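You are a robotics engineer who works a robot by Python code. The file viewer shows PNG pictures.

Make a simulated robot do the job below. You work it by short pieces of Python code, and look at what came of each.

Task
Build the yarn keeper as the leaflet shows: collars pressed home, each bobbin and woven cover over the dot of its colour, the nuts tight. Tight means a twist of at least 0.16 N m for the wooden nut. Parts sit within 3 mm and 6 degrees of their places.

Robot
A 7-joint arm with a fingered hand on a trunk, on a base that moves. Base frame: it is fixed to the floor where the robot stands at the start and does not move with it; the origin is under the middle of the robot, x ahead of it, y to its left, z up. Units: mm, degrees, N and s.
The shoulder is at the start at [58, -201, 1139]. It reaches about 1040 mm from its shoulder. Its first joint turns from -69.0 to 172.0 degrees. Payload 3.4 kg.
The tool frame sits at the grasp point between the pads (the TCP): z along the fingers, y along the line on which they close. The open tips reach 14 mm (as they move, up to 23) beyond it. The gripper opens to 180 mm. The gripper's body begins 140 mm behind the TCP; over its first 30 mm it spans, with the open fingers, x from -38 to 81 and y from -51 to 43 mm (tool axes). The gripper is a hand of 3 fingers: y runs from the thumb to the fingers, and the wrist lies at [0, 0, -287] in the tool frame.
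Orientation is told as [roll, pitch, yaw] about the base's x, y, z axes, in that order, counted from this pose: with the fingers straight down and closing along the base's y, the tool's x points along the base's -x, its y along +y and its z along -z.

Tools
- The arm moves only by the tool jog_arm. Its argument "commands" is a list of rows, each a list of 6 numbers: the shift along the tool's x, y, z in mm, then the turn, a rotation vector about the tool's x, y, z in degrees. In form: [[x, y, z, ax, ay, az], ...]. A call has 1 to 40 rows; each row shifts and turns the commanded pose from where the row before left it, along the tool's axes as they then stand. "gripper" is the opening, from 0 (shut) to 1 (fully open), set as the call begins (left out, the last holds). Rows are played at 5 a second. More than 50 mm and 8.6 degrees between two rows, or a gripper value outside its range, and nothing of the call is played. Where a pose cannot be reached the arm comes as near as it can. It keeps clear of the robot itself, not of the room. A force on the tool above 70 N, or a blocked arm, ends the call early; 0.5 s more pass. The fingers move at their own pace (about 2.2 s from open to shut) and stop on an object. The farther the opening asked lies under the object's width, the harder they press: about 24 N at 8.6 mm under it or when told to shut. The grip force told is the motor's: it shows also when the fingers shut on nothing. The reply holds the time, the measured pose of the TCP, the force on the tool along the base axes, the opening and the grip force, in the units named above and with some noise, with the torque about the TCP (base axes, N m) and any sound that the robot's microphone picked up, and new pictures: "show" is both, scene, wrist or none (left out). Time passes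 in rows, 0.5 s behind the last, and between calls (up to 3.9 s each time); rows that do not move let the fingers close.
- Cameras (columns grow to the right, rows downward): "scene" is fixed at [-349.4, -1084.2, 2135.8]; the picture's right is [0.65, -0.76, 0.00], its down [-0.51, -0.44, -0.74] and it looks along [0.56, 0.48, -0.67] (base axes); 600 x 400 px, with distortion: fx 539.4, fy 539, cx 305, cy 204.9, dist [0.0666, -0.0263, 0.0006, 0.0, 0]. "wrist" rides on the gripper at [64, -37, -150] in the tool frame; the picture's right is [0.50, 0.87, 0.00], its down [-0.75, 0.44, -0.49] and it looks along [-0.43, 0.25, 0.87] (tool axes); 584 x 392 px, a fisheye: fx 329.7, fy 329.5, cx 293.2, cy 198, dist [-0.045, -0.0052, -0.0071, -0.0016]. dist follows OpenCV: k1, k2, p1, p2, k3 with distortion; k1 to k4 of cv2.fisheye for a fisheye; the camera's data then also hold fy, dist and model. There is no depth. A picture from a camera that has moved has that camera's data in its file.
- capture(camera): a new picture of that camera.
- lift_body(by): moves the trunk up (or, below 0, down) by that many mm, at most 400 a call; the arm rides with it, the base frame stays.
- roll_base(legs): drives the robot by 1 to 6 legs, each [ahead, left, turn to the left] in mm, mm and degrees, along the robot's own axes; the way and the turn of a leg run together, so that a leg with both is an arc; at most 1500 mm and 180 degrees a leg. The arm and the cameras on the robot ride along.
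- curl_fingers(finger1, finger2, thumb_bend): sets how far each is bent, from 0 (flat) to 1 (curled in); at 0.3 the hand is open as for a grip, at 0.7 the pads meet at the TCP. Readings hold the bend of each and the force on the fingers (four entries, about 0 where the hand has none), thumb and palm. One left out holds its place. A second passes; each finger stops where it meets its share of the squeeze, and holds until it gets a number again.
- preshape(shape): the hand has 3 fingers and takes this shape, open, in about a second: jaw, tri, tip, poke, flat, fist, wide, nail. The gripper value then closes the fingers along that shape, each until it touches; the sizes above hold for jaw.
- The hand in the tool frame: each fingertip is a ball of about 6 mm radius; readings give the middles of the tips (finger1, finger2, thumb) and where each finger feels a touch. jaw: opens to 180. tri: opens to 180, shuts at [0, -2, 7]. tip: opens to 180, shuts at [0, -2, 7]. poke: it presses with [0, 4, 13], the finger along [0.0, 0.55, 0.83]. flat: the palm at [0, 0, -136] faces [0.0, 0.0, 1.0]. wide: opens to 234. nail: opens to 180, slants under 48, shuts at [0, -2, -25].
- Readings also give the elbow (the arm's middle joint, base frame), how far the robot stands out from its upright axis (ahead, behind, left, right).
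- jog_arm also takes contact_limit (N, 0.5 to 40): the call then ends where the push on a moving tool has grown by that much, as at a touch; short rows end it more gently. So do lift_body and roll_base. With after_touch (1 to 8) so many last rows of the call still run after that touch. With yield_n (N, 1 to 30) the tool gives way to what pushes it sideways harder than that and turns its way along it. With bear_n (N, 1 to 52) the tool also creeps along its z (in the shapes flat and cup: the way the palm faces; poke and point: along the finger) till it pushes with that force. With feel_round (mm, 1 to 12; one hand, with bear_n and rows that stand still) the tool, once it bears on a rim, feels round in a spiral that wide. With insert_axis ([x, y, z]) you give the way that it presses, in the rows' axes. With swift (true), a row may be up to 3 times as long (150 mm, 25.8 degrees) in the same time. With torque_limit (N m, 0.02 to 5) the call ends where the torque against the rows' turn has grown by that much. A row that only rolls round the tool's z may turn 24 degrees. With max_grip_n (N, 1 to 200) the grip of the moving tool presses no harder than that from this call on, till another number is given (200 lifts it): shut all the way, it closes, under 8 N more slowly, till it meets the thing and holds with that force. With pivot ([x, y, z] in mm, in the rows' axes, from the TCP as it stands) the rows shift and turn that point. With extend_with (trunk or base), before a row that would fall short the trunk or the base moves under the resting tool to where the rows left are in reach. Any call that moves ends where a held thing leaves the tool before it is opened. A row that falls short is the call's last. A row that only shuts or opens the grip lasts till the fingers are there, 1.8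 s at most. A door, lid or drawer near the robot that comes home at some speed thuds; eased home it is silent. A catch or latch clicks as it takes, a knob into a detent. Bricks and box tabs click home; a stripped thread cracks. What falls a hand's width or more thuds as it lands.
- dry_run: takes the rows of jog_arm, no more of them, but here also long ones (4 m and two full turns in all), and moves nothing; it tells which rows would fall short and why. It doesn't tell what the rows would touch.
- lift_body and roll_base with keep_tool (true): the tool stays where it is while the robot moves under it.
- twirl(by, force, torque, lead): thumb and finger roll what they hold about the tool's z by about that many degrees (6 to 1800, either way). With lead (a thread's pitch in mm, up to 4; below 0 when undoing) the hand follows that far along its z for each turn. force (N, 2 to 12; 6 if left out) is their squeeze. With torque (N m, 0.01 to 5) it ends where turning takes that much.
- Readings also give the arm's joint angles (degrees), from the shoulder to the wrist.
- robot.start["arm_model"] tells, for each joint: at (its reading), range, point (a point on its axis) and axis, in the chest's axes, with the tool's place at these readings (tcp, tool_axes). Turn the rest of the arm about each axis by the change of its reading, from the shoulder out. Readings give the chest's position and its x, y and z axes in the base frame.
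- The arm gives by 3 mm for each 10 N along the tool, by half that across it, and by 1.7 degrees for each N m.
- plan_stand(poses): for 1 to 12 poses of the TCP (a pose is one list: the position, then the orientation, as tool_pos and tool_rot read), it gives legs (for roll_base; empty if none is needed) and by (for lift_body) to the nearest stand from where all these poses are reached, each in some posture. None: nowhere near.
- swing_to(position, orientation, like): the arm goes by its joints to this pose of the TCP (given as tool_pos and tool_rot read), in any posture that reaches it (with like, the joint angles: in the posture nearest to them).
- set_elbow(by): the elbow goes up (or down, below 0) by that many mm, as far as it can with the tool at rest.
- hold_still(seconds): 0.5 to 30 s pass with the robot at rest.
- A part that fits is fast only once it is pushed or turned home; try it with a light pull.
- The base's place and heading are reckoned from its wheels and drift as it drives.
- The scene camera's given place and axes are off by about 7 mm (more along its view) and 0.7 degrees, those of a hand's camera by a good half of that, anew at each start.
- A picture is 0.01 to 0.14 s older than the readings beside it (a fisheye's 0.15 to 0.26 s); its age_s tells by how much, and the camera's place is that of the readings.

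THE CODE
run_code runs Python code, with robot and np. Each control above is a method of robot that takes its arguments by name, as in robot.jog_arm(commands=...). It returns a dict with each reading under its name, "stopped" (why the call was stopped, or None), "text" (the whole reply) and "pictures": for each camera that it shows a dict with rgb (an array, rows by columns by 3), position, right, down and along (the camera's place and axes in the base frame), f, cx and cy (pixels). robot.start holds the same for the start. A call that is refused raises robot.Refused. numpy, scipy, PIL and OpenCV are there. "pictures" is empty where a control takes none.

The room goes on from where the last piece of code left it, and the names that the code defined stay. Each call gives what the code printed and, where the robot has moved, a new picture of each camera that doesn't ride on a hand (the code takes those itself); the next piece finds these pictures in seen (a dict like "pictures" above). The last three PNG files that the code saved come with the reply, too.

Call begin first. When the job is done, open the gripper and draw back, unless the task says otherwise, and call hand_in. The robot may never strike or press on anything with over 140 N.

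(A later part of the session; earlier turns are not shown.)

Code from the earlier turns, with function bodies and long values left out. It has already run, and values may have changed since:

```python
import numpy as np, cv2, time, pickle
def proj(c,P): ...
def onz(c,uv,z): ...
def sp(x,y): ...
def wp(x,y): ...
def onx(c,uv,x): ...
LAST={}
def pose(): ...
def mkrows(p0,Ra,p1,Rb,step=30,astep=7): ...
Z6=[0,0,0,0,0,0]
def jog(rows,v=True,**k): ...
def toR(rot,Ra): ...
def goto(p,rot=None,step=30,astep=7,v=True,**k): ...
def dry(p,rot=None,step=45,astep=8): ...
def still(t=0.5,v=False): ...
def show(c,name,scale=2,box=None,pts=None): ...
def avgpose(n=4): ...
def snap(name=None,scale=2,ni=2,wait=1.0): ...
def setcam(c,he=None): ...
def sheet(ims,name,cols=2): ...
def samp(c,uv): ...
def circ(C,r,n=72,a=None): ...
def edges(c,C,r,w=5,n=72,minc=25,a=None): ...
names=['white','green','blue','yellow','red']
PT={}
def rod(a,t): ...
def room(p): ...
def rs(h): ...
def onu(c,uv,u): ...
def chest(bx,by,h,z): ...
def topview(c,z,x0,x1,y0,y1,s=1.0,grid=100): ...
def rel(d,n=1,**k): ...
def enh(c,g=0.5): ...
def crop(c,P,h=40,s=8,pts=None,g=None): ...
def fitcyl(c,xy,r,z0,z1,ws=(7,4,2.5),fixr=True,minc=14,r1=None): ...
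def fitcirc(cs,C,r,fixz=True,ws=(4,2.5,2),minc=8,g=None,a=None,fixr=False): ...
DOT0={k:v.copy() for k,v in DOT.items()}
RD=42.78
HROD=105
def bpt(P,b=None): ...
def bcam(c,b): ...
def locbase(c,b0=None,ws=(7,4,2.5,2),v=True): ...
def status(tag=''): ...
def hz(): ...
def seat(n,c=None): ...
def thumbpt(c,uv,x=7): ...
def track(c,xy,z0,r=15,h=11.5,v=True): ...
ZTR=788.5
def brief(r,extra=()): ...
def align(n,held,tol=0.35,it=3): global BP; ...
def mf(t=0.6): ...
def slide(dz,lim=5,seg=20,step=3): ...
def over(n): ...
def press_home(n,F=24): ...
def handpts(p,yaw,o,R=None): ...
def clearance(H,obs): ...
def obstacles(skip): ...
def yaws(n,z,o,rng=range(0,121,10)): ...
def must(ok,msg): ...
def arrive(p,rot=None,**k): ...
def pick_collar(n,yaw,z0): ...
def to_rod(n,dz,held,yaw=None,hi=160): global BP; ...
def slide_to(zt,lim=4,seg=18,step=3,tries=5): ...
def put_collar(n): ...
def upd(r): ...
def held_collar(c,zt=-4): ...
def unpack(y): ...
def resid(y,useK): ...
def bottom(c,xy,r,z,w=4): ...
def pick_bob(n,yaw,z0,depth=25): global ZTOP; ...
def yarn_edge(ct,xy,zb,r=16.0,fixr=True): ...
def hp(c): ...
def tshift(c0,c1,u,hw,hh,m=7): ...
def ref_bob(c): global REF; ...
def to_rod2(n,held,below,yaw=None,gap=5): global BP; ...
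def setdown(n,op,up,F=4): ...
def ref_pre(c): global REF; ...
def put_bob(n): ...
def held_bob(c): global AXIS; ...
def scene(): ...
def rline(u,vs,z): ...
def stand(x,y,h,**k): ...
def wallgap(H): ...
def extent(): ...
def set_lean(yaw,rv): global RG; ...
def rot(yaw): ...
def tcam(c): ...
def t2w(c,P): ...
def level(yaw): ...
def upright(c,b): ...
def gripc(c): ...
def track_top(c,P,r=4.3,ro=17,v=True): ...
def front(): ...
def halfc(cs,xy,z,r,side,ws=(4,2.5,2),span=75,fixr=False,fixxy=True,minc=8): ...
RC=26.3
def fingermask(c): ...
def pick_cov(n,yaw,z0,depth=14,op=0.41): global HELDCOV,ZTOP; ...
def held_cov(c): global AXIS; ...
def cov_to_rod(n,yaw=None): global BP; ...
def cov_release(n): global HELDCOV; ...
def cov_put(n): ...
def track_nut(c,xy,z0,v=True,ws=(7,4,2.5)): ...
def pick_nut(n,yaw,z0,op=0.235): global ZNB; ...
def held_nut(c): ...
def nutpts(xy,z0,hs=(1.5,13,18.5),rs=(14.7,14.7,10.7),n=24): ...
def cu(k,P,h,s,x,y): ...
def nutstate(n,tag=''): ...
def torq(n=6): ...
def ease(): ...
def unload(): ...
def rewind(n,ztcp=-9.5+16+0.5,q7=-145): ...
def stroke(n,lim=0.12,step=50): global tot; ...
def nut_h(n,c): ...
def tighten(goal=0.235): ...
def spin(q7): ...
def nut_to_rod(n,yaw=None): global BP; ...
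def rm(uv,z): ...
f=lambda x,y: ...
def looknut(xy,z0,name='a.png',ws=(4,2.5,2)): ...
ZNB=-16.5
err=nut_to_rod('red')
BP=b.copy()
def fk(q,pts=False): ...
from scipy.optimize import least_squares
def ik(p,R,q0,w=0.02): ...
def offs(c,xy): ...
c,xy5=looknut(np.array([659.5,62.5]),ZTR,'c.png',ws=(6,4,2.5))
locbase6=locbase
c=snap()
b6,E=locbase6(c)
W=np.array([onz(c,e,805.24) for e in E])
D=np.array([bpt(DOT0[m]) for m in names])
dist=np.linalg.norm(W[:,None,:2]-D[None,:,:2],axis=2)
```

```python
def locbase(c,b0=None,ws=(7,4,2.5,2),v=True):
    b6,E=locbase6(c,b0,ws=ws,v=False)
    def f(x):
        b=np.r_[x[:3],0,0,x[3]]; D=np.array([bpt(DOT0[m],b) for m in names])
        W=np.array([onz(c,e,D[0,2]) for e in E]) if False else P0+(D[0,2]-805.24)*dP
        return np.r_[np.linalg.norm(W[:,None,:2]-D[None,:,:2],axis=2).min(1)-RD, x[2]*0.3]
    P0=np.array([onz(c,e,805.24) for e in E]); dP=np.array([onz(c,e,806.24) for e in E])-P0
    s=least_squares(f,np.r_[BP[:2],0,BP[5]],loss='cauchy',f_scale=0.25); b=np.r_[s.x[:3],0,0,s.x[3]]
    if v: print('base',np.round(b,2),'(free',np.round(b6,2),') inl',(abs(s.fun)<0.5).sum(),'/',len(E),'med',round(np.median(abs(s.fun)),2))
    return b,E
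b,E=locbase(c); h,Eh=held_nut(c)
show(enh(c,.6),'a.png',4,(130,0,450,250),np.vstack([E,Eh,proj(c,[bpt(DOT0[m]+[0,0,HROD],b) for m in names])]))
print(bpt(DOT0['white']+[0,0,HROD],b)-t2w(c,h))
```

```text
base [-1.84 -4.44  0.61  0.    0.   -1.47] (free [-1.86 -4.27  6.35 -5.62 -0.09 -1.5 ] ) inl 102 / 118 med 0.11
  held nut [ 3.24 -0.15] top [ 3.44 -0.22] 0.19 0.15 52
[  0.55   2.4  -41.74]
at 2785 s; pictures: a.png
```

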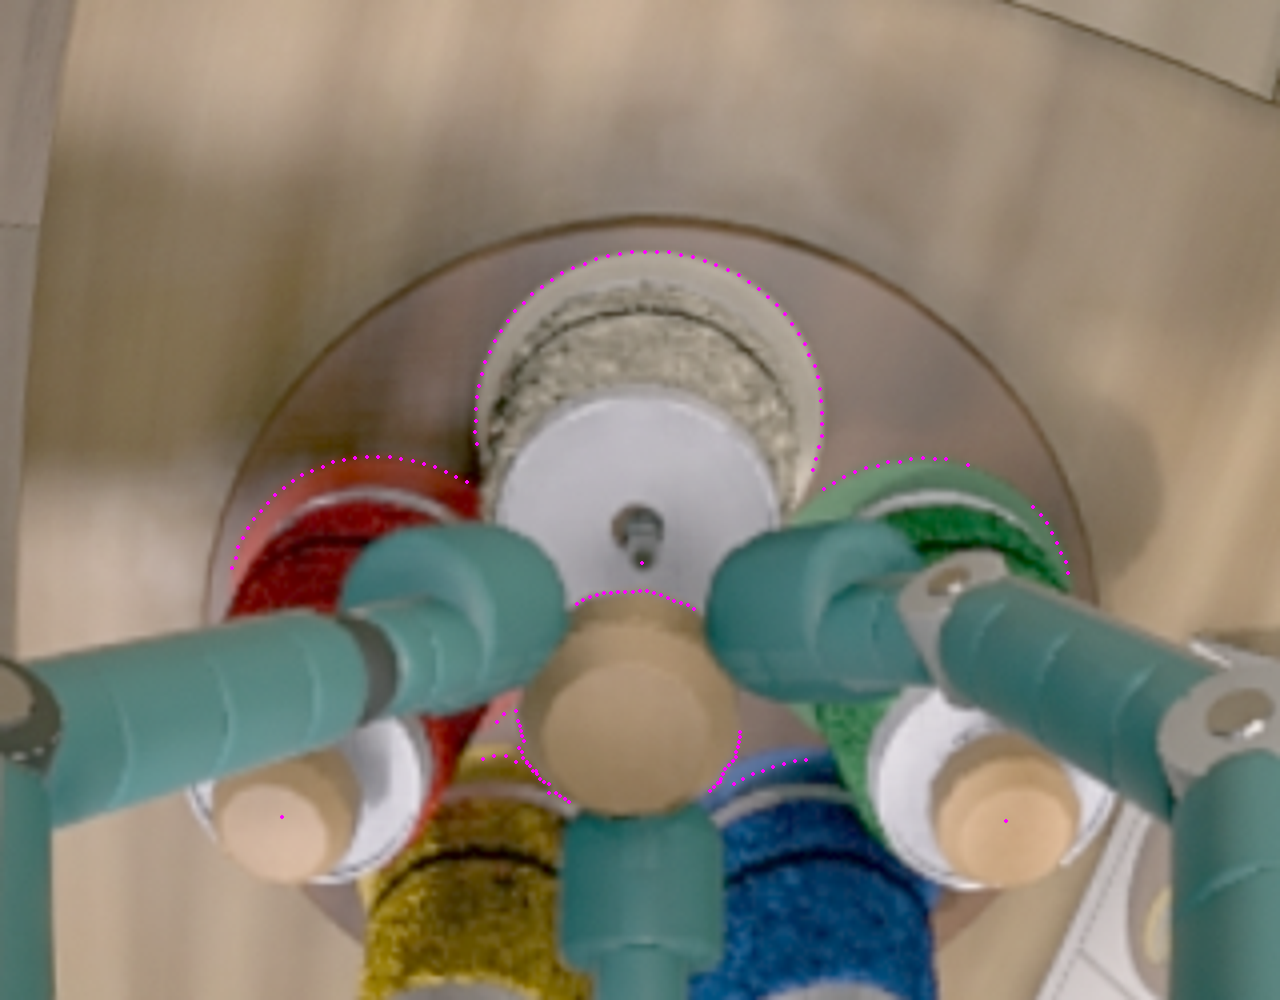

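```python
BP=b.copy(); BP[2]=0
spin(-143+120); yaw=LAST['tool_rot'][2]; P=bpt(DOT0['white']); arrive(P+[0,0,HROD+58],rot(yaw)); level(yaw); print(yaw,LAST['joint angles'])
c=snap(); b,E=locbase(c,ws=(6,4,2.5,2)); BP=b.copy()
h,Eh=held_nut(c); show(enh(c,.6),'a.png',4,(130,0,450,250),np.vstack([E,Eh,proj(c,[bpt(DOT0[m]+[0,0,HROD],b) for m in names])]))
d=bpt(DOT0['white']+[0,0,HROD],b)-t2w(c,h); print(d); must(np.linalg.norm(d[:2])<10,'far off')
rel(d+[0,0,5],4,v=False)
c,b,E,h,err=align('white',held_nut,tol=.35,it=4); show(enh(c,.6),'b.png',4,(130,0,450,250),np.vstack([E,proj(c,[bpt(DOT0[m]+[0,0,HROD],b) for m in names])])); print(err)
```

```text
123.5 [75.7, 81.9, -62.5, 101.3, -91.0, 100.3, -23.4]
base [-2.75 -3.61 -0.09  0.    0.   -1.39] (free [-2.76 -3.6  -0.05 -0.03  0.01 -1.38] ) inl 183 / 201 med 0.16
  held nut [3.12 0.26] top [ 3.47 -0.02] 0.13 0.1 49
[  1.74  -0.39 -42.46]
base [-2.7  -3.32  0.34  0.    0.   -1.31] (free [-2.71 -3.32  0.41  0.02  0.   -1.29] ) inl 181 / 185 med 0.14
  held nut [3.   0.38] top [3.71 0.52] 0.19 0.19 51
  rod tip - part [-0.14  0.08 -4.29] TCP over tip 20.8
0.16091882751422457
at 2793 s; pictures: scene, a.png, b.png
```

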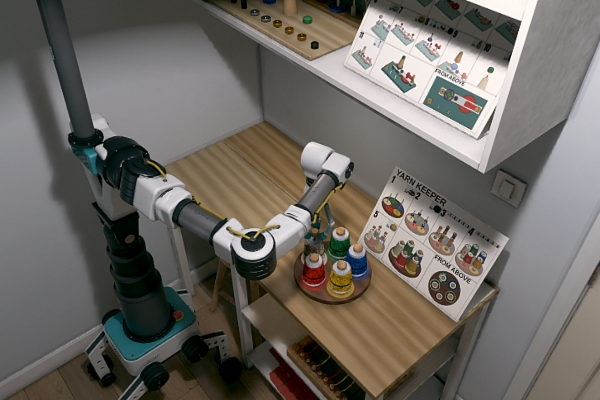

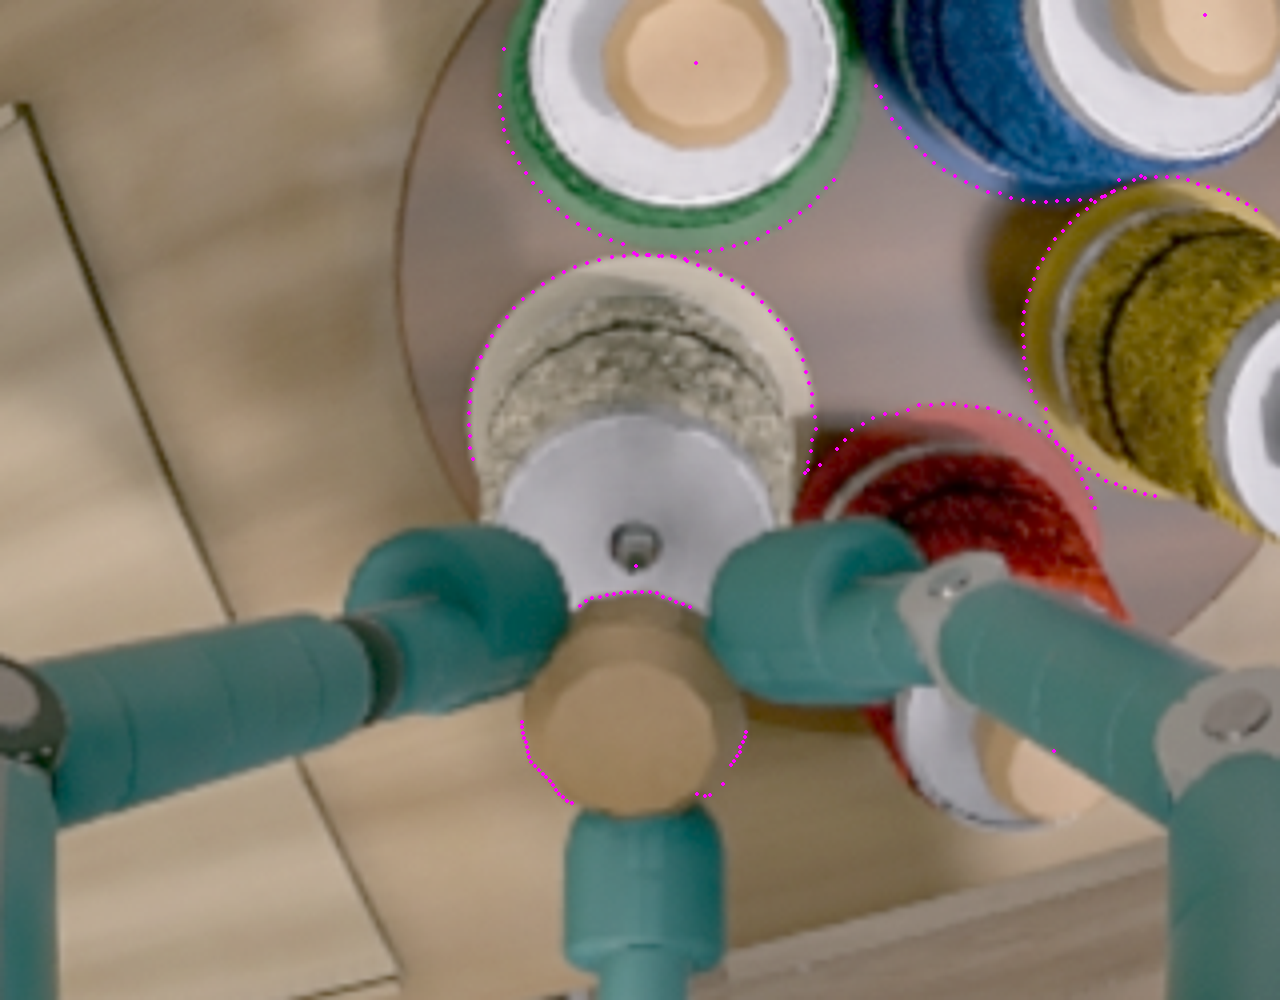

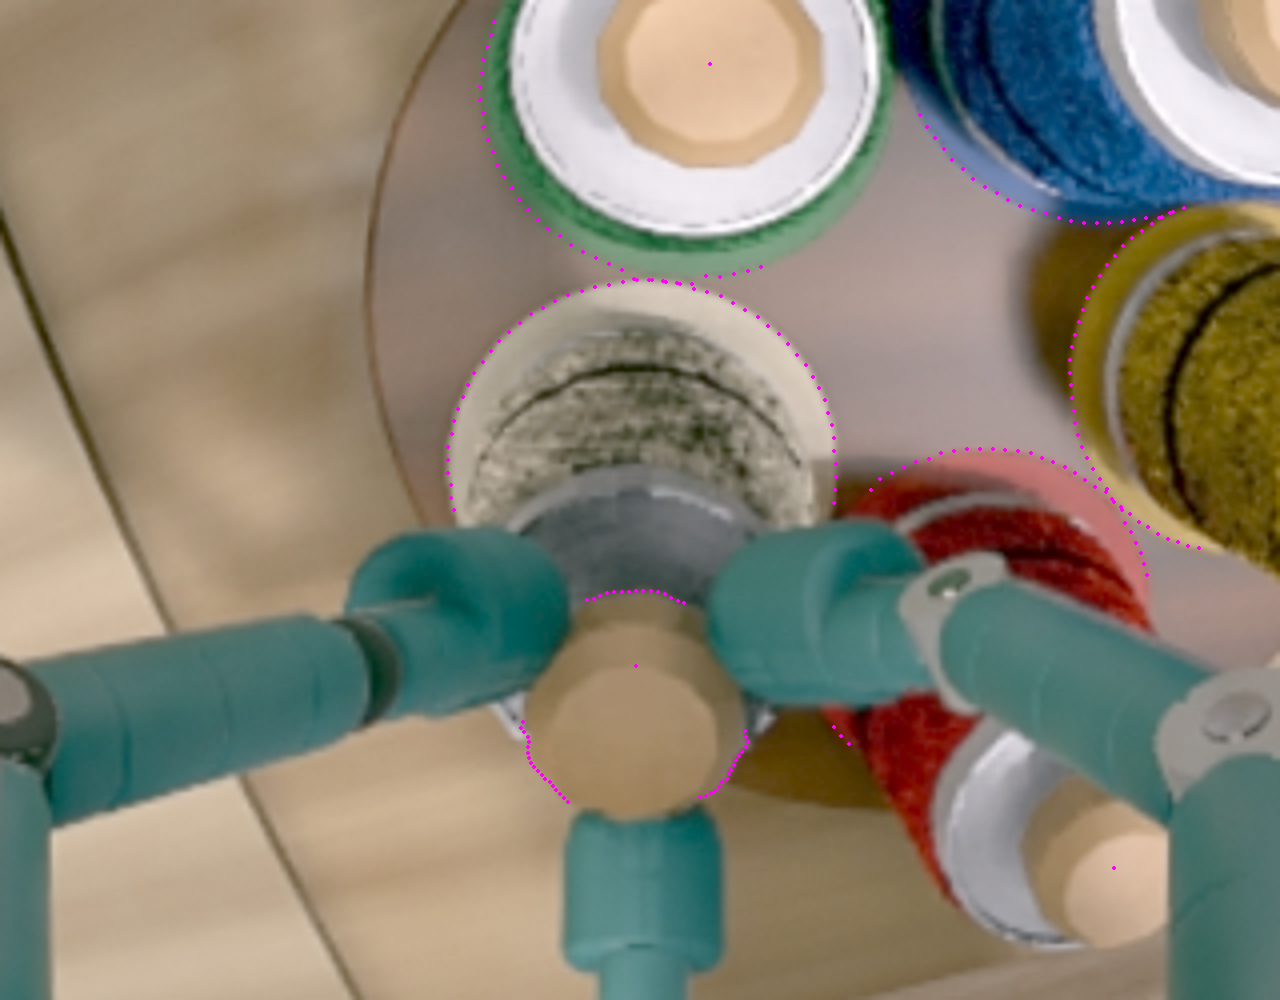

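```python
r=rel([0,0,-18],18,contact_limit=2)
c,d=nutstate('white'); show(enh(c,.6),'b.png',5,(200,80,380,240))
print(LAST['fingertips'],LAST['touch'],LAST['joint angles'])
```

```text
t 2796.4 pos [557.1, -363.7, 916.2] rot [0.3, 0.1, 123.5] F [0.5, -1.3, -0.9] T [0.0, -0.02, -0.03] open 25.7 gf 9.8 | stop: stopped in row 16: the force on the tool changed by as much as was asked; the commanded pose now lies on the row's line, as far along as the tool got
  held nut [2.88 0.1 ] top [3.33 0.14] 0.14 0.2 47
 nut bottom - rod tip [ -0.32  -0.16 -10.01] F [ 0.77 -0.93 -1.04] T [-0.01, -0.01, 0.0] q7 -23.4 b [-1.82 -3.71 -1.27]
[[14.7, 8.1, 7.7], [-16.7, 10.0, 6.0], [-0.3, -17.3, 6.3]] [[9.1, 7.0, 6.7], [-13.9, 8.4, 7.1], [-0.9, -14.4, 7.7]] [70.6, 82.3, -64.9, 101.7, -93.0, 93.3, -23.4]
at 2797 s; pictures: scene, b.png
```

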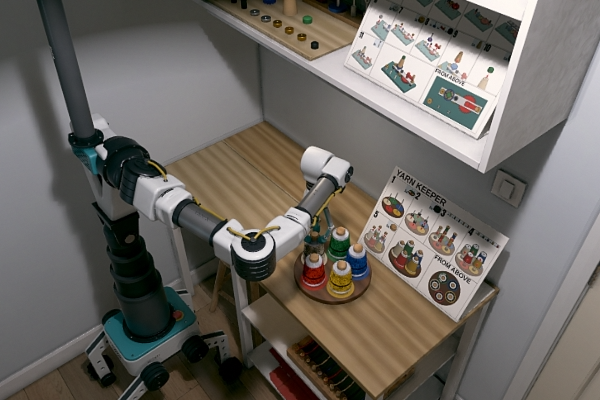

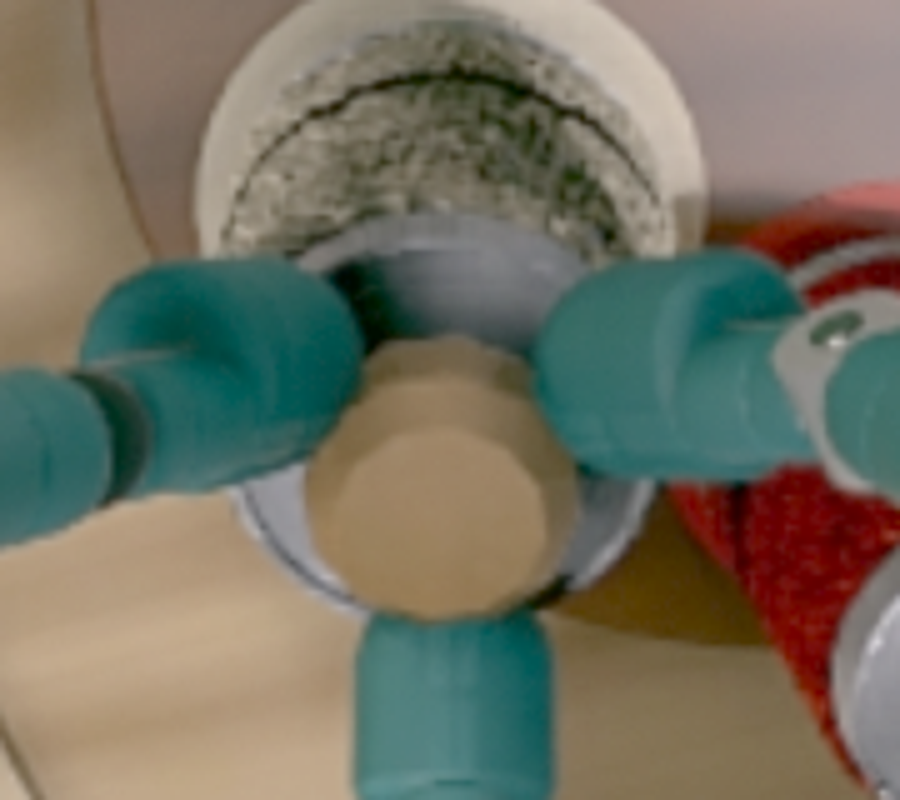

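```python
r=jog([Z6]*5,bear_n=3); unload(); jog([Z6]*5,gripper=0.3); rel([0,0,55],4)
from scipy.ndimage import map_coordinates
def ringfit(c,ctr,z,R,w=3.5,n=120,freeR=True):
    """outer edge of the white cover plate, back-projected on height z"""
    im=c['rgb'].astype(float); g=im.min(2)-0.8*(im.max(2)-im.min(2)); 
    ctr=np.array(ctr[:2],float)
    for ww in (w,2.0):
        Q=[]
        for a in np.linspace(0,2*np.pi,n,endpoint=False):
            u=np.array([np.cos(a),np.sin(a)]); rs=np.arange(R-ww,R+ww+.01,0.2); P=np.c_[ctr+rs[:,None]*u,np.full(len(rs),z)]
            uv=proj(c,P)
            if uv.min()<2 or uv[:,0].max()>581 or uv[:,1].max()>389: continue
            px=np.array([map_coordinates(im[...,k],[uv[:,1],uv[:,0]],order=1) for k in range(3)]).T
            if ((px[:,1]-px[:,0]>25)&(px[:,2]-px[:,0]>25)&(abs(px[:,1]-px[:,2])<22)).any(): continue
            v=map_coordinates(g,[uv[:,1],uv[:,0]],order=1); dv=np.gradient(v); i=np.argmin(dv)
            if dv[i]<-3 and 0<i<len(rs)-1: Q.append(P[i])
        Q=np.array(Q); s=least_squares(lambda x:np.r_[np.linalg.norm(Q[:,:2]-x[:2],axis=1)-x[2],(x[2]-R)*1.0],np.r_[ctr,R],loss='cauchy',f_scale=.25); ctr=s.x[:2]
    return s.x,Q,np.median(abs(s.fun))
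CEN=np.mean([bpt(DOT0[m]) for m in names],0)
VIEW=[]
arrive(np.r_[CEN[:2]+[-45,45],985],rot(110)); c=snap(); VIEW.append(c); show(enh(c,.7),'a.png',2)
```

```text
t 2798.8 pos [557.6, -364.3, 914.5] rot [0.3, 0.2, 123.4] F [0.9, -0.4, 3.8] T [-0.02, 0.05, 0.02] open 26.1 gf 13.8 | stop: None
t 2801.9 pos [557.7, -364.8, 914.1] rot [0.3, 0.2, 123.5] F [-1.0, 0.3, 0.3] T [-0.01, -0.01, -0.02] open 54.4 gf 0.0 | stop: None
t 2803.4 pos [557.4, -362.6, 968.9] rot [0.3, 0.1, 123.5] F [0.9, 0.0, 0.3] T [0.0, -0.01, -0.01] open 54.4 gf 0.1 | stop: None
at 2805 s; pictures: scene, a.png
```

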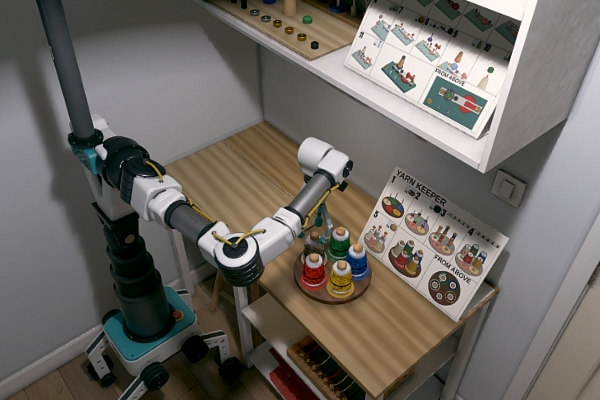

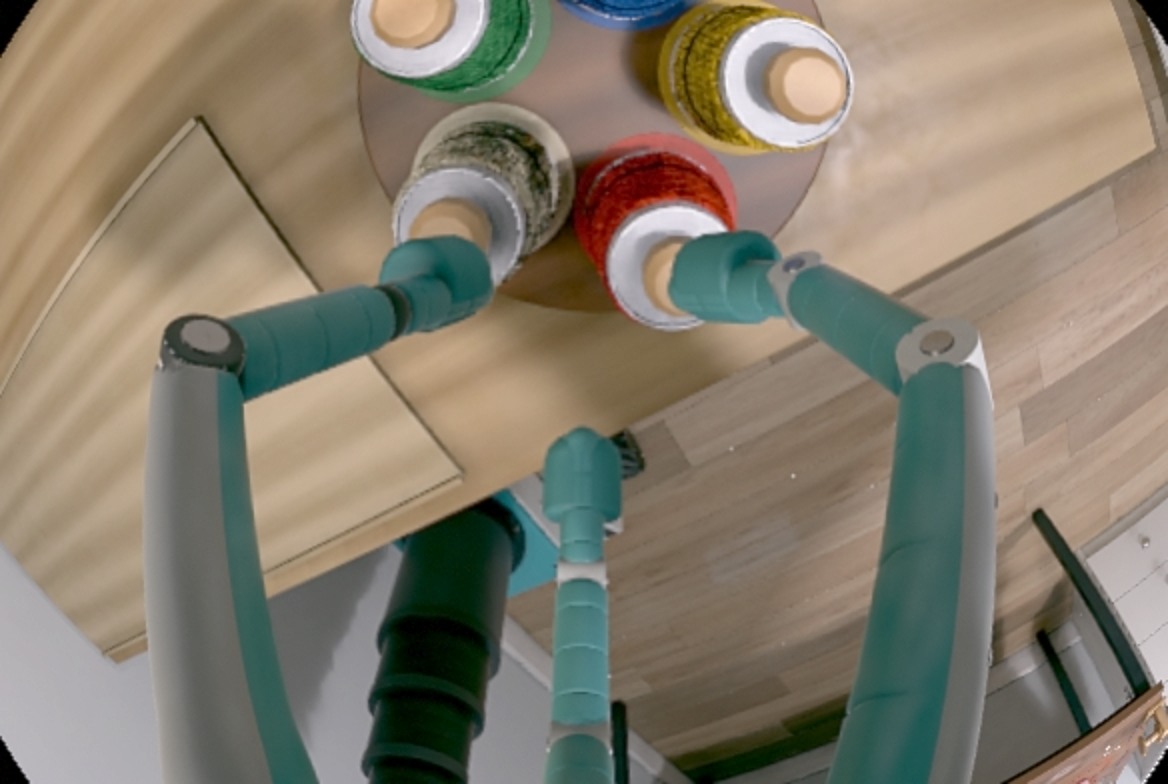

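```python
VIEW=[]
jog([Z6]*8,gripper=0.7,v=False)
for yaw in (196,124,52,-20,-70):
    if yaw==196: arrive(np.r_[CEN[:2],980],rot(150))
    arrive(np.r_[CEN[:2],980],rot(yaw)); c=snap(); VIEW.append(c)
def coverfit(VIEW):
    out={m:[] for m in names}; PP=[]
    for c in VIEW:
        b,E=locbase(c,v=False); pts=[]
        for m in names:
            P=bpt(DOT0[m]+[0,0,95],b)
            try:
                x,Q,e=ringfit(c,P,P[2],RC)
                if len(Q)>45: out[m].append(np.r_[x[:2]-P[:2],x[2],len(Q),e]); pts.append(proj(c,Q))
            except Exception as ex: pass
        PP.append(np.vstack(pts))
    for m in names: print(m); print(np.round(out[m],2))
    return out,PP
out,PP=coverfit(VIEW)
show(enh(VIEW[1],.7),'a.png',3,(130,0,450,260),PP[1]); show(enh(VIEW[3],.7),'b.png',3,(130,0,450,260),PP[3])
```

```text
white
[[ -0.8    0.68  25.42 120.     0.13]
 [ -0.61  -0.14  25.4  109.     0.3 ]
 [ -1.24   0.17  25.42  90.     0.14]
 [ -1.56   0.29  25.29  95.     0.2 ]
 [ -1.32   0.63  25.31 120.     0.21]]
green
[[  1.05   1.45  25.46 116.     0.15]
 [  1.15  -0.75  25.79 118.     0.3 ]
 [  0.64   0.41  25.48 109.     0.22]
 [ -1.75  -0.1   26.65  92.     0.5 ]
 [ -2.22   1.74  26.52 105.     0.46]]
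blue
[[ -0.74   2.16  25.36  91.     0.21]
 [ -0.57   1.63  25.34 120.     0.15]
 [ -2.53   1.47  26.1  105.     0.34]
 [ -1.89   1.65  25.27 104.     0.3 ]
 [ -1.88   2.13  25.36  96.     0.28]]
yellow
[[  2.32   2.26  25.44  82.     0.14]
 [  2.31   1.59  25.35  93.     0.19]
 [  1.71   1.53  25.38 120.     0.12]
 [  1.28   2.19  25.35 120.     0.22]
 [  1.39   2.53  25.34  96.     0.24]]
red
[[  4.69   2.51  25.68  90.     0.31]
 [  2.54   0.35  26.14  91.     0.42]
 [  1.06  -0.92  26.7   96.     0.31]
 [  0.41   0.97  25.54 120.     0.16]
 [  0.8    2.16  25.47 119.     0.18]]
at 2827 s; pictures: scene, a.png, b.png
```

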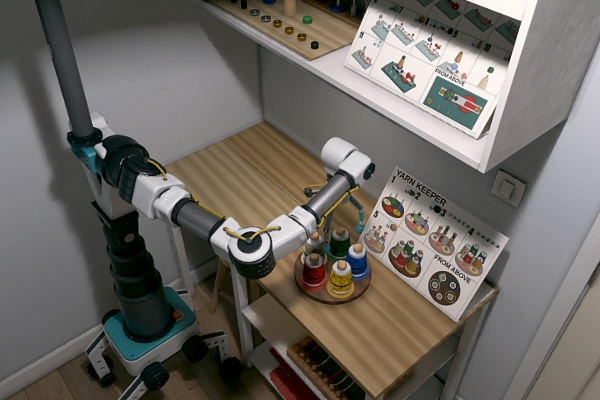

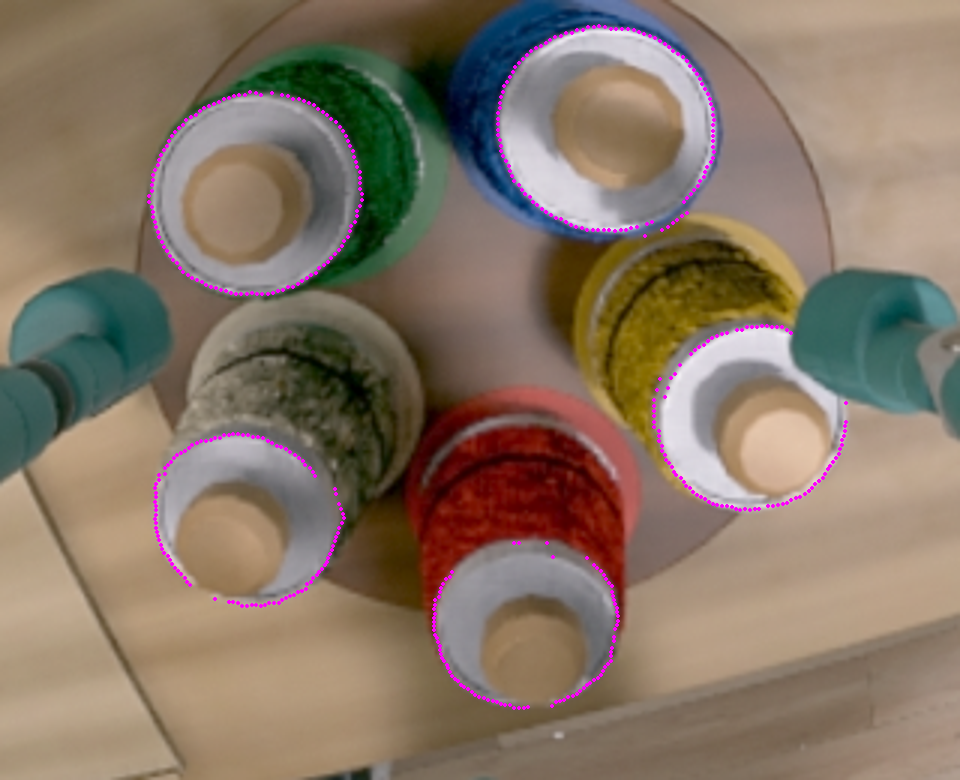

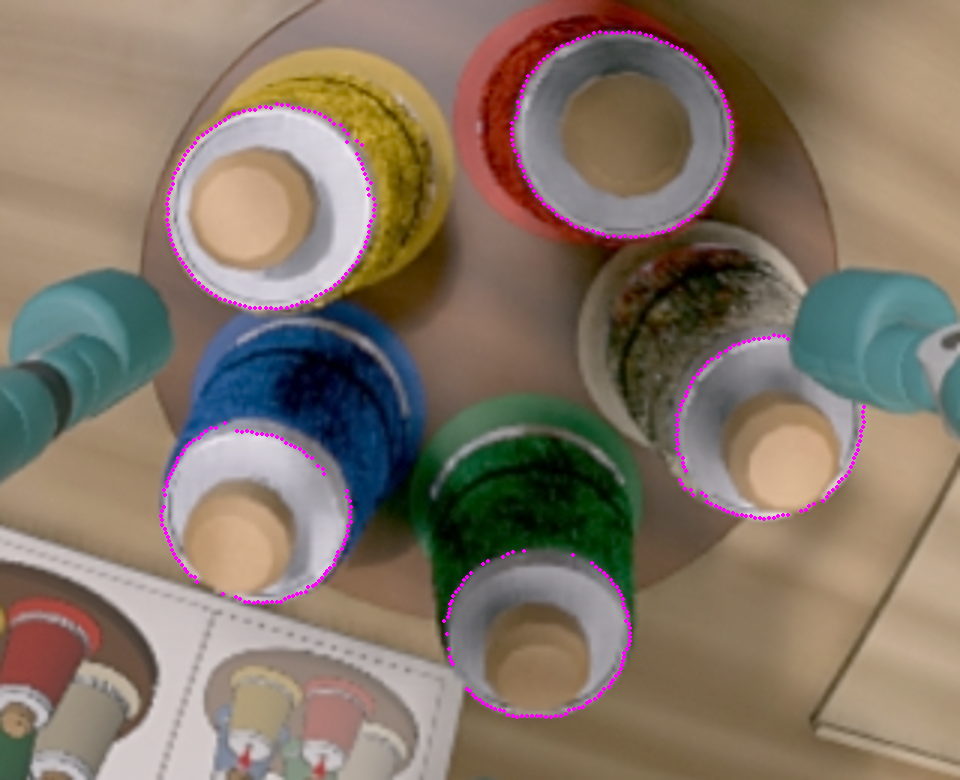

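```python
arrive(np.r_[CEN[:2],980],rot(40)); jog([Z6]*8,gripper=0.24,v=False)
P=bpt(DOT0['white']); arrive(P+[0,0,HROD+65],rot(123.5)); level(123.5)
c=snap(); b,E=locbase(c); BP=b.copy(); d=bpt(DOT0['white']+[0,0,HROD+30],b)-t2w(c,[0,0,0]); must(np.linalg.norm(d[:2])<6,'off'); rel(d,4)
c=snap(); b,E=locbase(c); d=bpt(DOT0['white']+[0,0,HROD+8],b)-t2w(c,[0,0,0]); print(d); r=rel(d,10,contact_limit=2.5); must(not r['stopped'],'touch')
tot=0
for i in range(6):
    rewind('white',ztcp=6.8 if i==0 else 6.5,q7=-146.5)
    t=stroke('white',step=45)
    if t: break
print(t,tot,LAST['joint angles'])
c,d=nutstate('white'); show(enh(c,.6),'a.png',5,(200,80,380,240))
```

```text
base [-2.31 -4.09  0.44  0.    0.   -1.38] (free [-2.31 -4.08  0.52 -0.07 -0.02 -1.37] ) inl 190 / 200 med 0.12
t 2840.5 pos [554.6, -363.1, 940.9] rot [0.1, 0.2, 123.8] F [0.4, 0.1, -0.5] T [0.02, -0.02, -0.03] open 43.0 gf 0.1 | stop: None
base [-0.85 -3.68  0.5   0.    0.   -1.34] (free [-0.86 -3.67  0.57 -0.03  0.03 -1.32] ) inl 172 / 179 med 0.13
[  1.     0.34 -22.07]
t 2844.0 pos [555.7, -361.7, 917.8] rot [0.1, 0.3, 123.6] F [0.6, 0.3, -0.5] T [0.01, 0.03, -0.01] open 43.0 gf 0.2 | stop: None
  regrip [ 0.19 -0.22 -0.04] 25.7 [ 0.26 -0.49  0.02] [[12.7, 7.2, 7.0], [-13.0, 8.0, 7.6], [-0.2, -13.9, 6.5]]
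  turned 45 z 915.5 F [1.61, -2.33, 1.5] T [-0.02  0.    0.03] None []
  turned 90 z 915.1 F [-1.42, -1.73, 4.12] T [0.   0.02 0.03] None []
  turned 135 z 914.3 F [-3.61, -0.51, 4.16] T [0.   0.04 0.04] None []
  turned 180 z 914.5 F [-2.57, 2.44, 1.85] T [ 0.02 -0.01  0.04] None []
  turned 225 z 915.4 F [2.02, 2.91, 1.78] T [-0.01 -0.04  0.02] None []
  turned 270 z 914.5 F [3.0, 1.06, 3.14] T [-0.01 -0.01  0.04] None []
  turned 308 z 914.4 F [2.73, -1.23, 2.05] T [-0.02 -0.02  0.05] None []
  regrip [0.58 0.72 0.37] 26.9 [ 0.46 -0.54 -0.22] [[12.6, 6.2, 6.6], [-14.3, 7.4, 7.5], [-0.1, -14.8, 5.4]]
  turned 353 z 914.4 F [1.46, -1.96, 1.23] T [-0.03 -0.01  0.03] None []
  turned 398 z 914.9 F [-0.35, -3.06, 3.96] T [-0.01  0.01  0.04] None []
  turned 443 z 914.9 F [-2.46, -1.23, 3.88] T [0.01 0.01 0.03] None []
  turned 488 z 913.6 F [-3.54, 0.17, 2.45] T [-0.01  0.04  0.04] None []
  turned 533 z 914.1 F [-0.42, 1.97, 3.11] T [ 0.   -0.02  0.03] None []
  turned 578 z 913.5 F [2.29, 2.17, 1.96] T [ 0.02 -0.01  0.02] None []
  turned 617 z 913.9 F [3.67, 1.19, 3.16] T [ 0.02 -0.02  0.03] None []
  regrip [0.06 0.3  0.34] 25.5 [-1.56  0.47  0.09] [[13.3, 7.3, 6.8], [-11.9, 7.8, 6.9], [0.6, -13.5, 6.1]]
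  turned 661 z 914.3 F [-2.2, 0.79, 3.39] T [ 0.02 -0.01  0.01] None []
  turned 706 z 914.3 F [0.15, 2.33, 3.11] T [ 0.01 -0.04  0.03] None []
  turned 751 z 914.3 F [1.57, 2.61, 2.41] T [0.   0.   0.04] None []
  turned 796 z 915.1 F [1.91, 0.58, 3.0] T [-0.03 -0.01  0.02] None []
  turned 841 z 914.1 F [1.89, 0.62, 2.92] T [0.01 0.04 0.  ] None []
  turned 886 z 914.1 F [0.24, -3.62, 2.07] T [-0.04  0.01  0.01] None []
  turned 925 z 913.9 F [-2.16, -0.91, 2.12] T [0.02 0.01 0.03] None []
  regrip [-0.3   0.02 -0.64] 24.0 [-2.75 -1.01 -0.07] [[13.0, 7.5, 7.3], [-11.3, 6.8, 7.3], [1.0, -15.3, 7.3]]
  turned 969 z 915.3 F [-3.41, 0.05, 2.42] T [-0.    0.02  0.01] None []
  turned 1014 z 915.1 F [-0.96, 1.38, 2.49] T [0.   0.01 0.03] None []
  turned 1059 z 915.4 F [1.0, 0.22, 2.91] T [-0.01 -0.03  0.  ] None []
  turned 1104 z 914.9 F [2.72, 0.56, 3.03] T [-0.   -0.03  0.03] None []
  turned 1149 z 914.8 F [1.85, -1.83, 3.28] T [-0.04 -0.03  0.03] None []
  turned 1194 z 914.3 F [1.65, -1.9, 3.51] T [-0.02 -0.01  0.01] None []
  turned 1232 z 914.1 F [-1.7, -1.26, 3.36] T [-0.03  0.02  0.03] None []
  regrip [ 0.22 -0.02  0.56] 26.3 [-2.02  0.82 -0.14] [[11.7, 7.4, 5.5], [-13.3, 7.8, 7.5], [-0.7, -14.9, 5.6]]
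  turned 1277 z 915.0 F [1.13, -0.59, 2.91] T [-0.03  0.02  0.  ] None []
  turned 1322 z 914.9 F [1.43, -1.63, 2.64] T [-0.02  0.01  0.02] None []
  turned 1366 z 914.7 F [0.98, -1.69, 2.87] T [0.02 0.01 0.03] None []
  turned 1412 z 913.6 F [-0.24, -2.97, 4.2] T [-0.03 -0.04  0.03] None []
  turned 1433 z 914.1 F [-0.57, 0.67, 1.91] T [ 0.04 -0.01  0.18] stopped in row 6: the torque grew by the amount asked; the commanded pose is now the measured one []
True 1433.1999999999998 [40.3, 78.1, -29.6, 101.6, -97.7, 99.4, 54.9]
  held nut [0.6  0.48] top [1.15 0.94] 0.28 0.22 45
 nut bottom - rod tip [ -0.1   -0.25 -12.9 ] F [-0.67  0.35  1.55] T [0.01, 0.0, 0.18] q7 54.9 b [-0.81 -3.12 -1.43]
at 3087 s; pictures: scene, b.png, a.png
```

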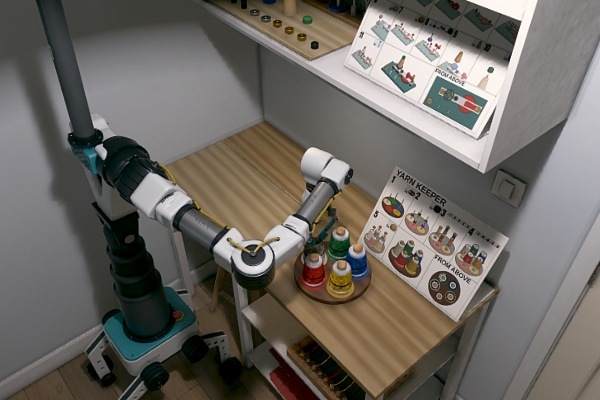

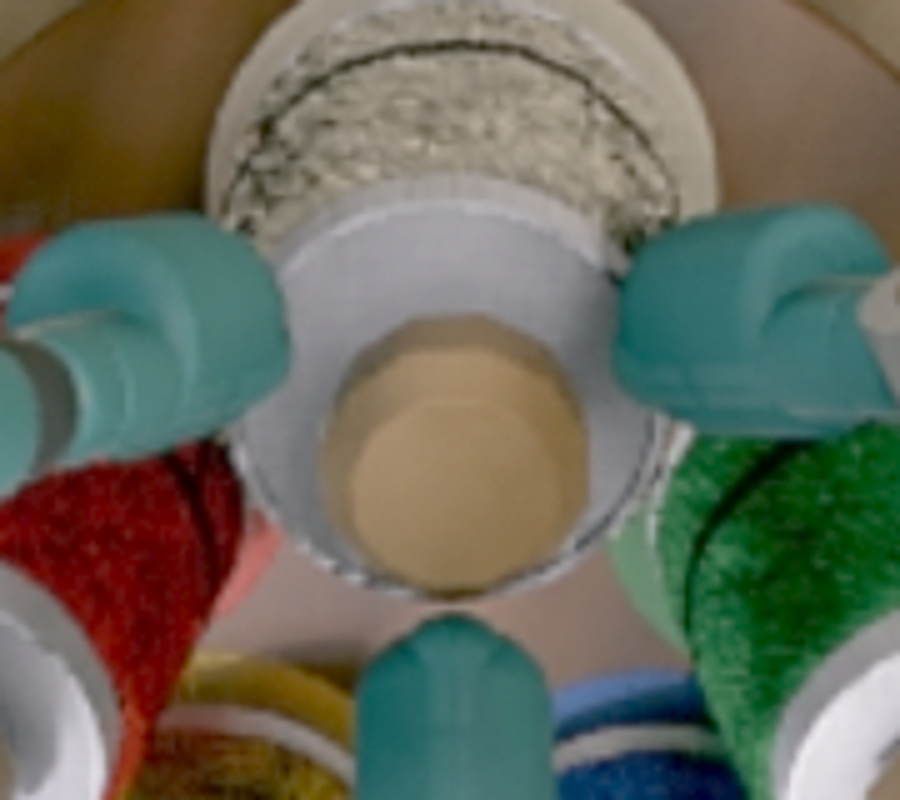

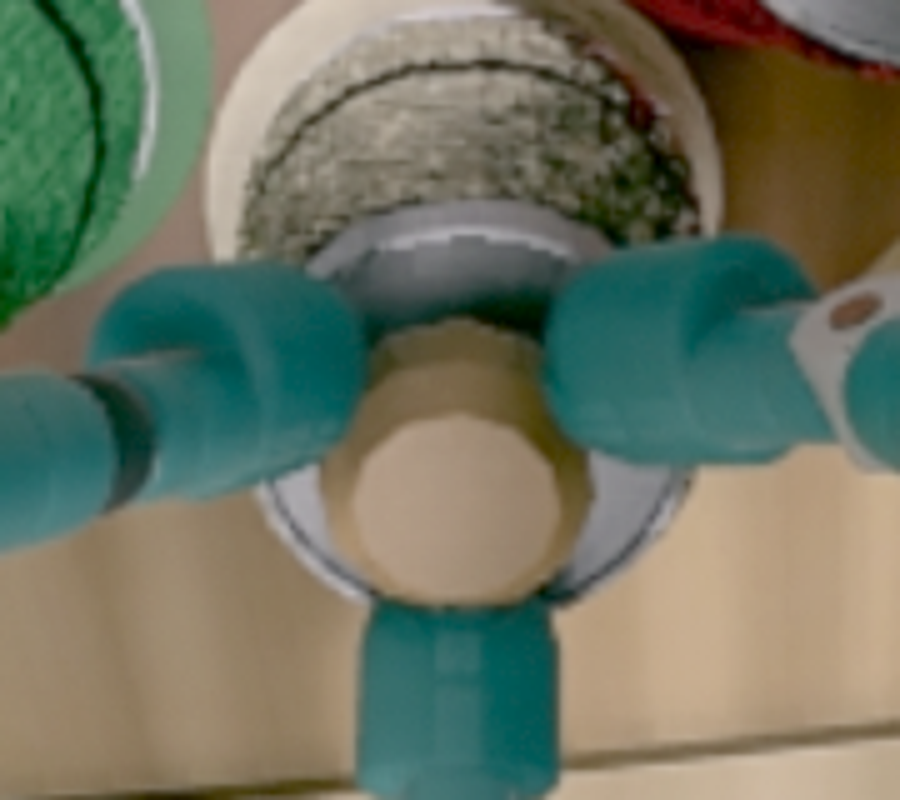

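```python
ease(); T=tighten(); print(T)
r=jog([Z6]*5,gripper=0.24); r=rel([0,0,65],4)
jog([Z6]*8,gripper=0.7,v=False)
VIEW=[]
for yaw in (52,124,196,124,52,-20):
    arrive(np.r_[CEN[:2],980],rot(yaw))
    if len(VIEW)<3 or yaw==-20: VIEW.append(snap())
out,PP=coverfit(VIEW)
for m in names:
    hs=[]
    for c in VIEW:
        try: hs.append(nut_h(m,c))
        except Exception as e: pass
    print(m,[(float(a),float(e)) for a,e in hs])
show(enh(VIEW[0],.8),'a.png',2)
```

```text
twist [0.03 0.   0.2 ] F [-0.98, 0.08, 1.6]
  +2 deg: twist [0.04 0.02 0.23] yaw 41.9 F [-1.02, 1.99, 0.25] []
  +2 deg: twist [0.03 0.01 0.23] yaw 40.1 F [-0.43, 1.01, 1.29] []
  +2 deg: twist [0.04 0.   0.26] yaw 38.0 F [-0.39, 1.56, 1.16] []
0.2575
t 3109.7 pos [556.1, -361.6, 913.6] rot [0.4, -0.4, 37.8] F [0.5, -0.2, -0.2] T [0.02, 0.04, 0.01] open 42.3 gf 0.0 | stop: None
t 3111.1 pos [556.5, -361.1, 979.1] rot [0.4, -0.4, 37.8] F [-0.1, -0.6, 0.8] T [-0.02, 0.02, -0.02] open 42.3 gf 0.1 | stop: None
white
[[ -1.19  -0.04  25.46 117.     0.21]
 [ -0.51  -0.28  25.4  120.     0.15]
 [ -0.86   0.82  25.41 120.     0.11]
 [ -1.56   0.34  25.29  96.     0.18]]
green
[[  0.7    0.25  25.34 104.     0.2 ]
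 [  1.05  -0.67  25.7  118.     0.21]
 [  0.99   1.63  25.5  112.     0.2 ]
 [ -1.81   0.02  27.04  99.     0.52]]
blue
[[ -1.94   1.27  25.69 106.     0.24]
 [ -0.59   1.54  25.34 117.     0.14]
 [ -0.87   2.16  25.35  88.     0.21]
 [ -1.91   1.85  25.27 102.     0.22]]
yellow
[[  1.81   1.44  25.33 120.     0.14]
 [  2.38   1.65  25.24  98.     0.16]
 [  2.23   2.38  25.45  81.     0.15]
 [  1.17   2.45  25.39 120.     0.19]]
red
[[  1.02  -1.27  26.64  97.     0.43]
 [  1.47   0.77  25.38  81.     0.24]
 [  4.15   2.69  25.97  81.     0.49]
 [  0.31   1.08  25.47 120.     0.18]]
white [(92.57, 0.23), (91.86, 0.33), (91.68, 0.24), (93.08, 0.3)]
green [(92.87, 0.26), (90.24, 0.22), (91.56, 0.21), (92.95, 0.35)]
blue [(92.58, 0.18), (93.44, 0.35), (92.48, 0.27), (92.35, 0.2)]
yellow [(93.09, 0.21), (92.95, 0.3), (92.35, 0.31), (91.5, 0.16)]
red [(92.66, 0.28), (92.32, 0.26), (92.89, 0.22), (91.7, 0.18)]
at 3133 s; pictures: scene, a.png
```

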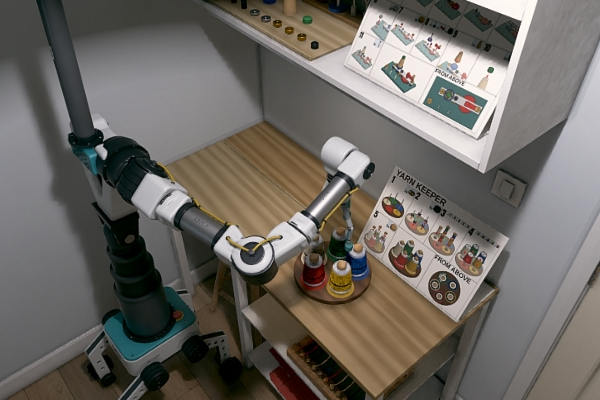

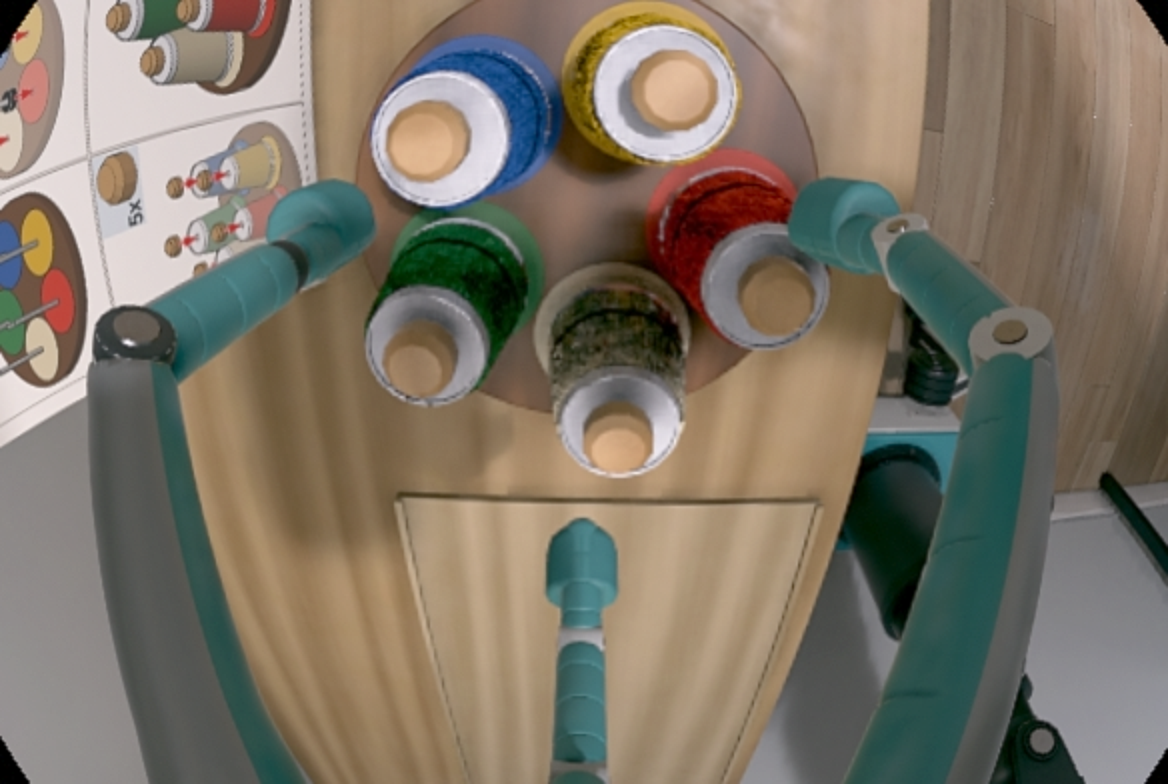

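```python
def above(m,yaw,off=45,z=975):
    P=bpt(DOT0[m]); a=np.radians(210+yaw); arrive(np.r_[P[:2]-off*np.array([np.cos(a),np.sin(a)]),z],rot(yaw)); return snap()
def rectify(c,ctr,z,half=48,s=8):
    xs=np.arange(-half,half,1/s); X,Y=np.meshgrid(xs,-xs); P=np.c_[ctr[0]+X.ravel(),ctr[1]+Y.ravel(),np.full(X.size,z)]
    uv=proj(c,P).reshape(X.shape+(2,)).astype(np.float32); return cv2.remap(enh(c,.7)['rgb'],uv[...,0],uv[...,1],cv2.INTER_CUBIC)
import cv2
from PIL import Image
def report(m,cs,name):
    ims=[]
    for c in cs:
        b,E=locbase(c,v=False); P=bpt(DOT0[m]+[0,0,95],b); x,Q,e=ringfit(c,P,P[2],25.4)
        res=track_nut(c,P[:2],P[2]-95+92.6,v=False,ws=(3,2.5,2))
        print(m,'cam off',np.round(c['position'][:2]-P[:2]),'ring - rod',np.round(x[:2]-P[:2],2),'R',round(x[2],2),len(Q),round(e,2),'nut - rod',np.round(res[0]-P[:2],2),'ring - nut',np.round(x[:2]-res[0],2))
        row=[]
        for z,R in ((P[2],25.4),(P[2]-95+1,36.5)):
            im=np.ascontiguousarray(rectify(c,P,z,48,6)); cv2.circle(im,(288,288),int(R*6),(255,0,255),1); row.append(im)
        ims.append(np.hstack(row))
    Image.fromarray(np.vstack(ims)).save(name)
cs=[above('yellow',-20),above('yellow',70),above('yellow',160)]
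report('yellow',[cs[0],cs[2]],'a.png'); report('yellow',[cs[1]],'b.png')
```

```text
yellow cam off [-29.  -4.] ring - rod [0.94 1.53] R 25.43 120 0.17 nut - rod [-0.07  0.1 ] ring - nut [1.02 1.43]
yellow cam off [32.  2.] ring - rod [2.17 1.58] R 25.35 120 0.18 nut - rod [-0.07 -0.12] ring - nut [2.24 1.7 ]
yellow cam off [  3. -31.] ring - rod [1.36 1.01] R 25.4 120 0.19 nut - rod [-0.25 -0.21] ring - nut [1.61 1.22]
at 3143 s; pictures: scene, a.png, b.png
```

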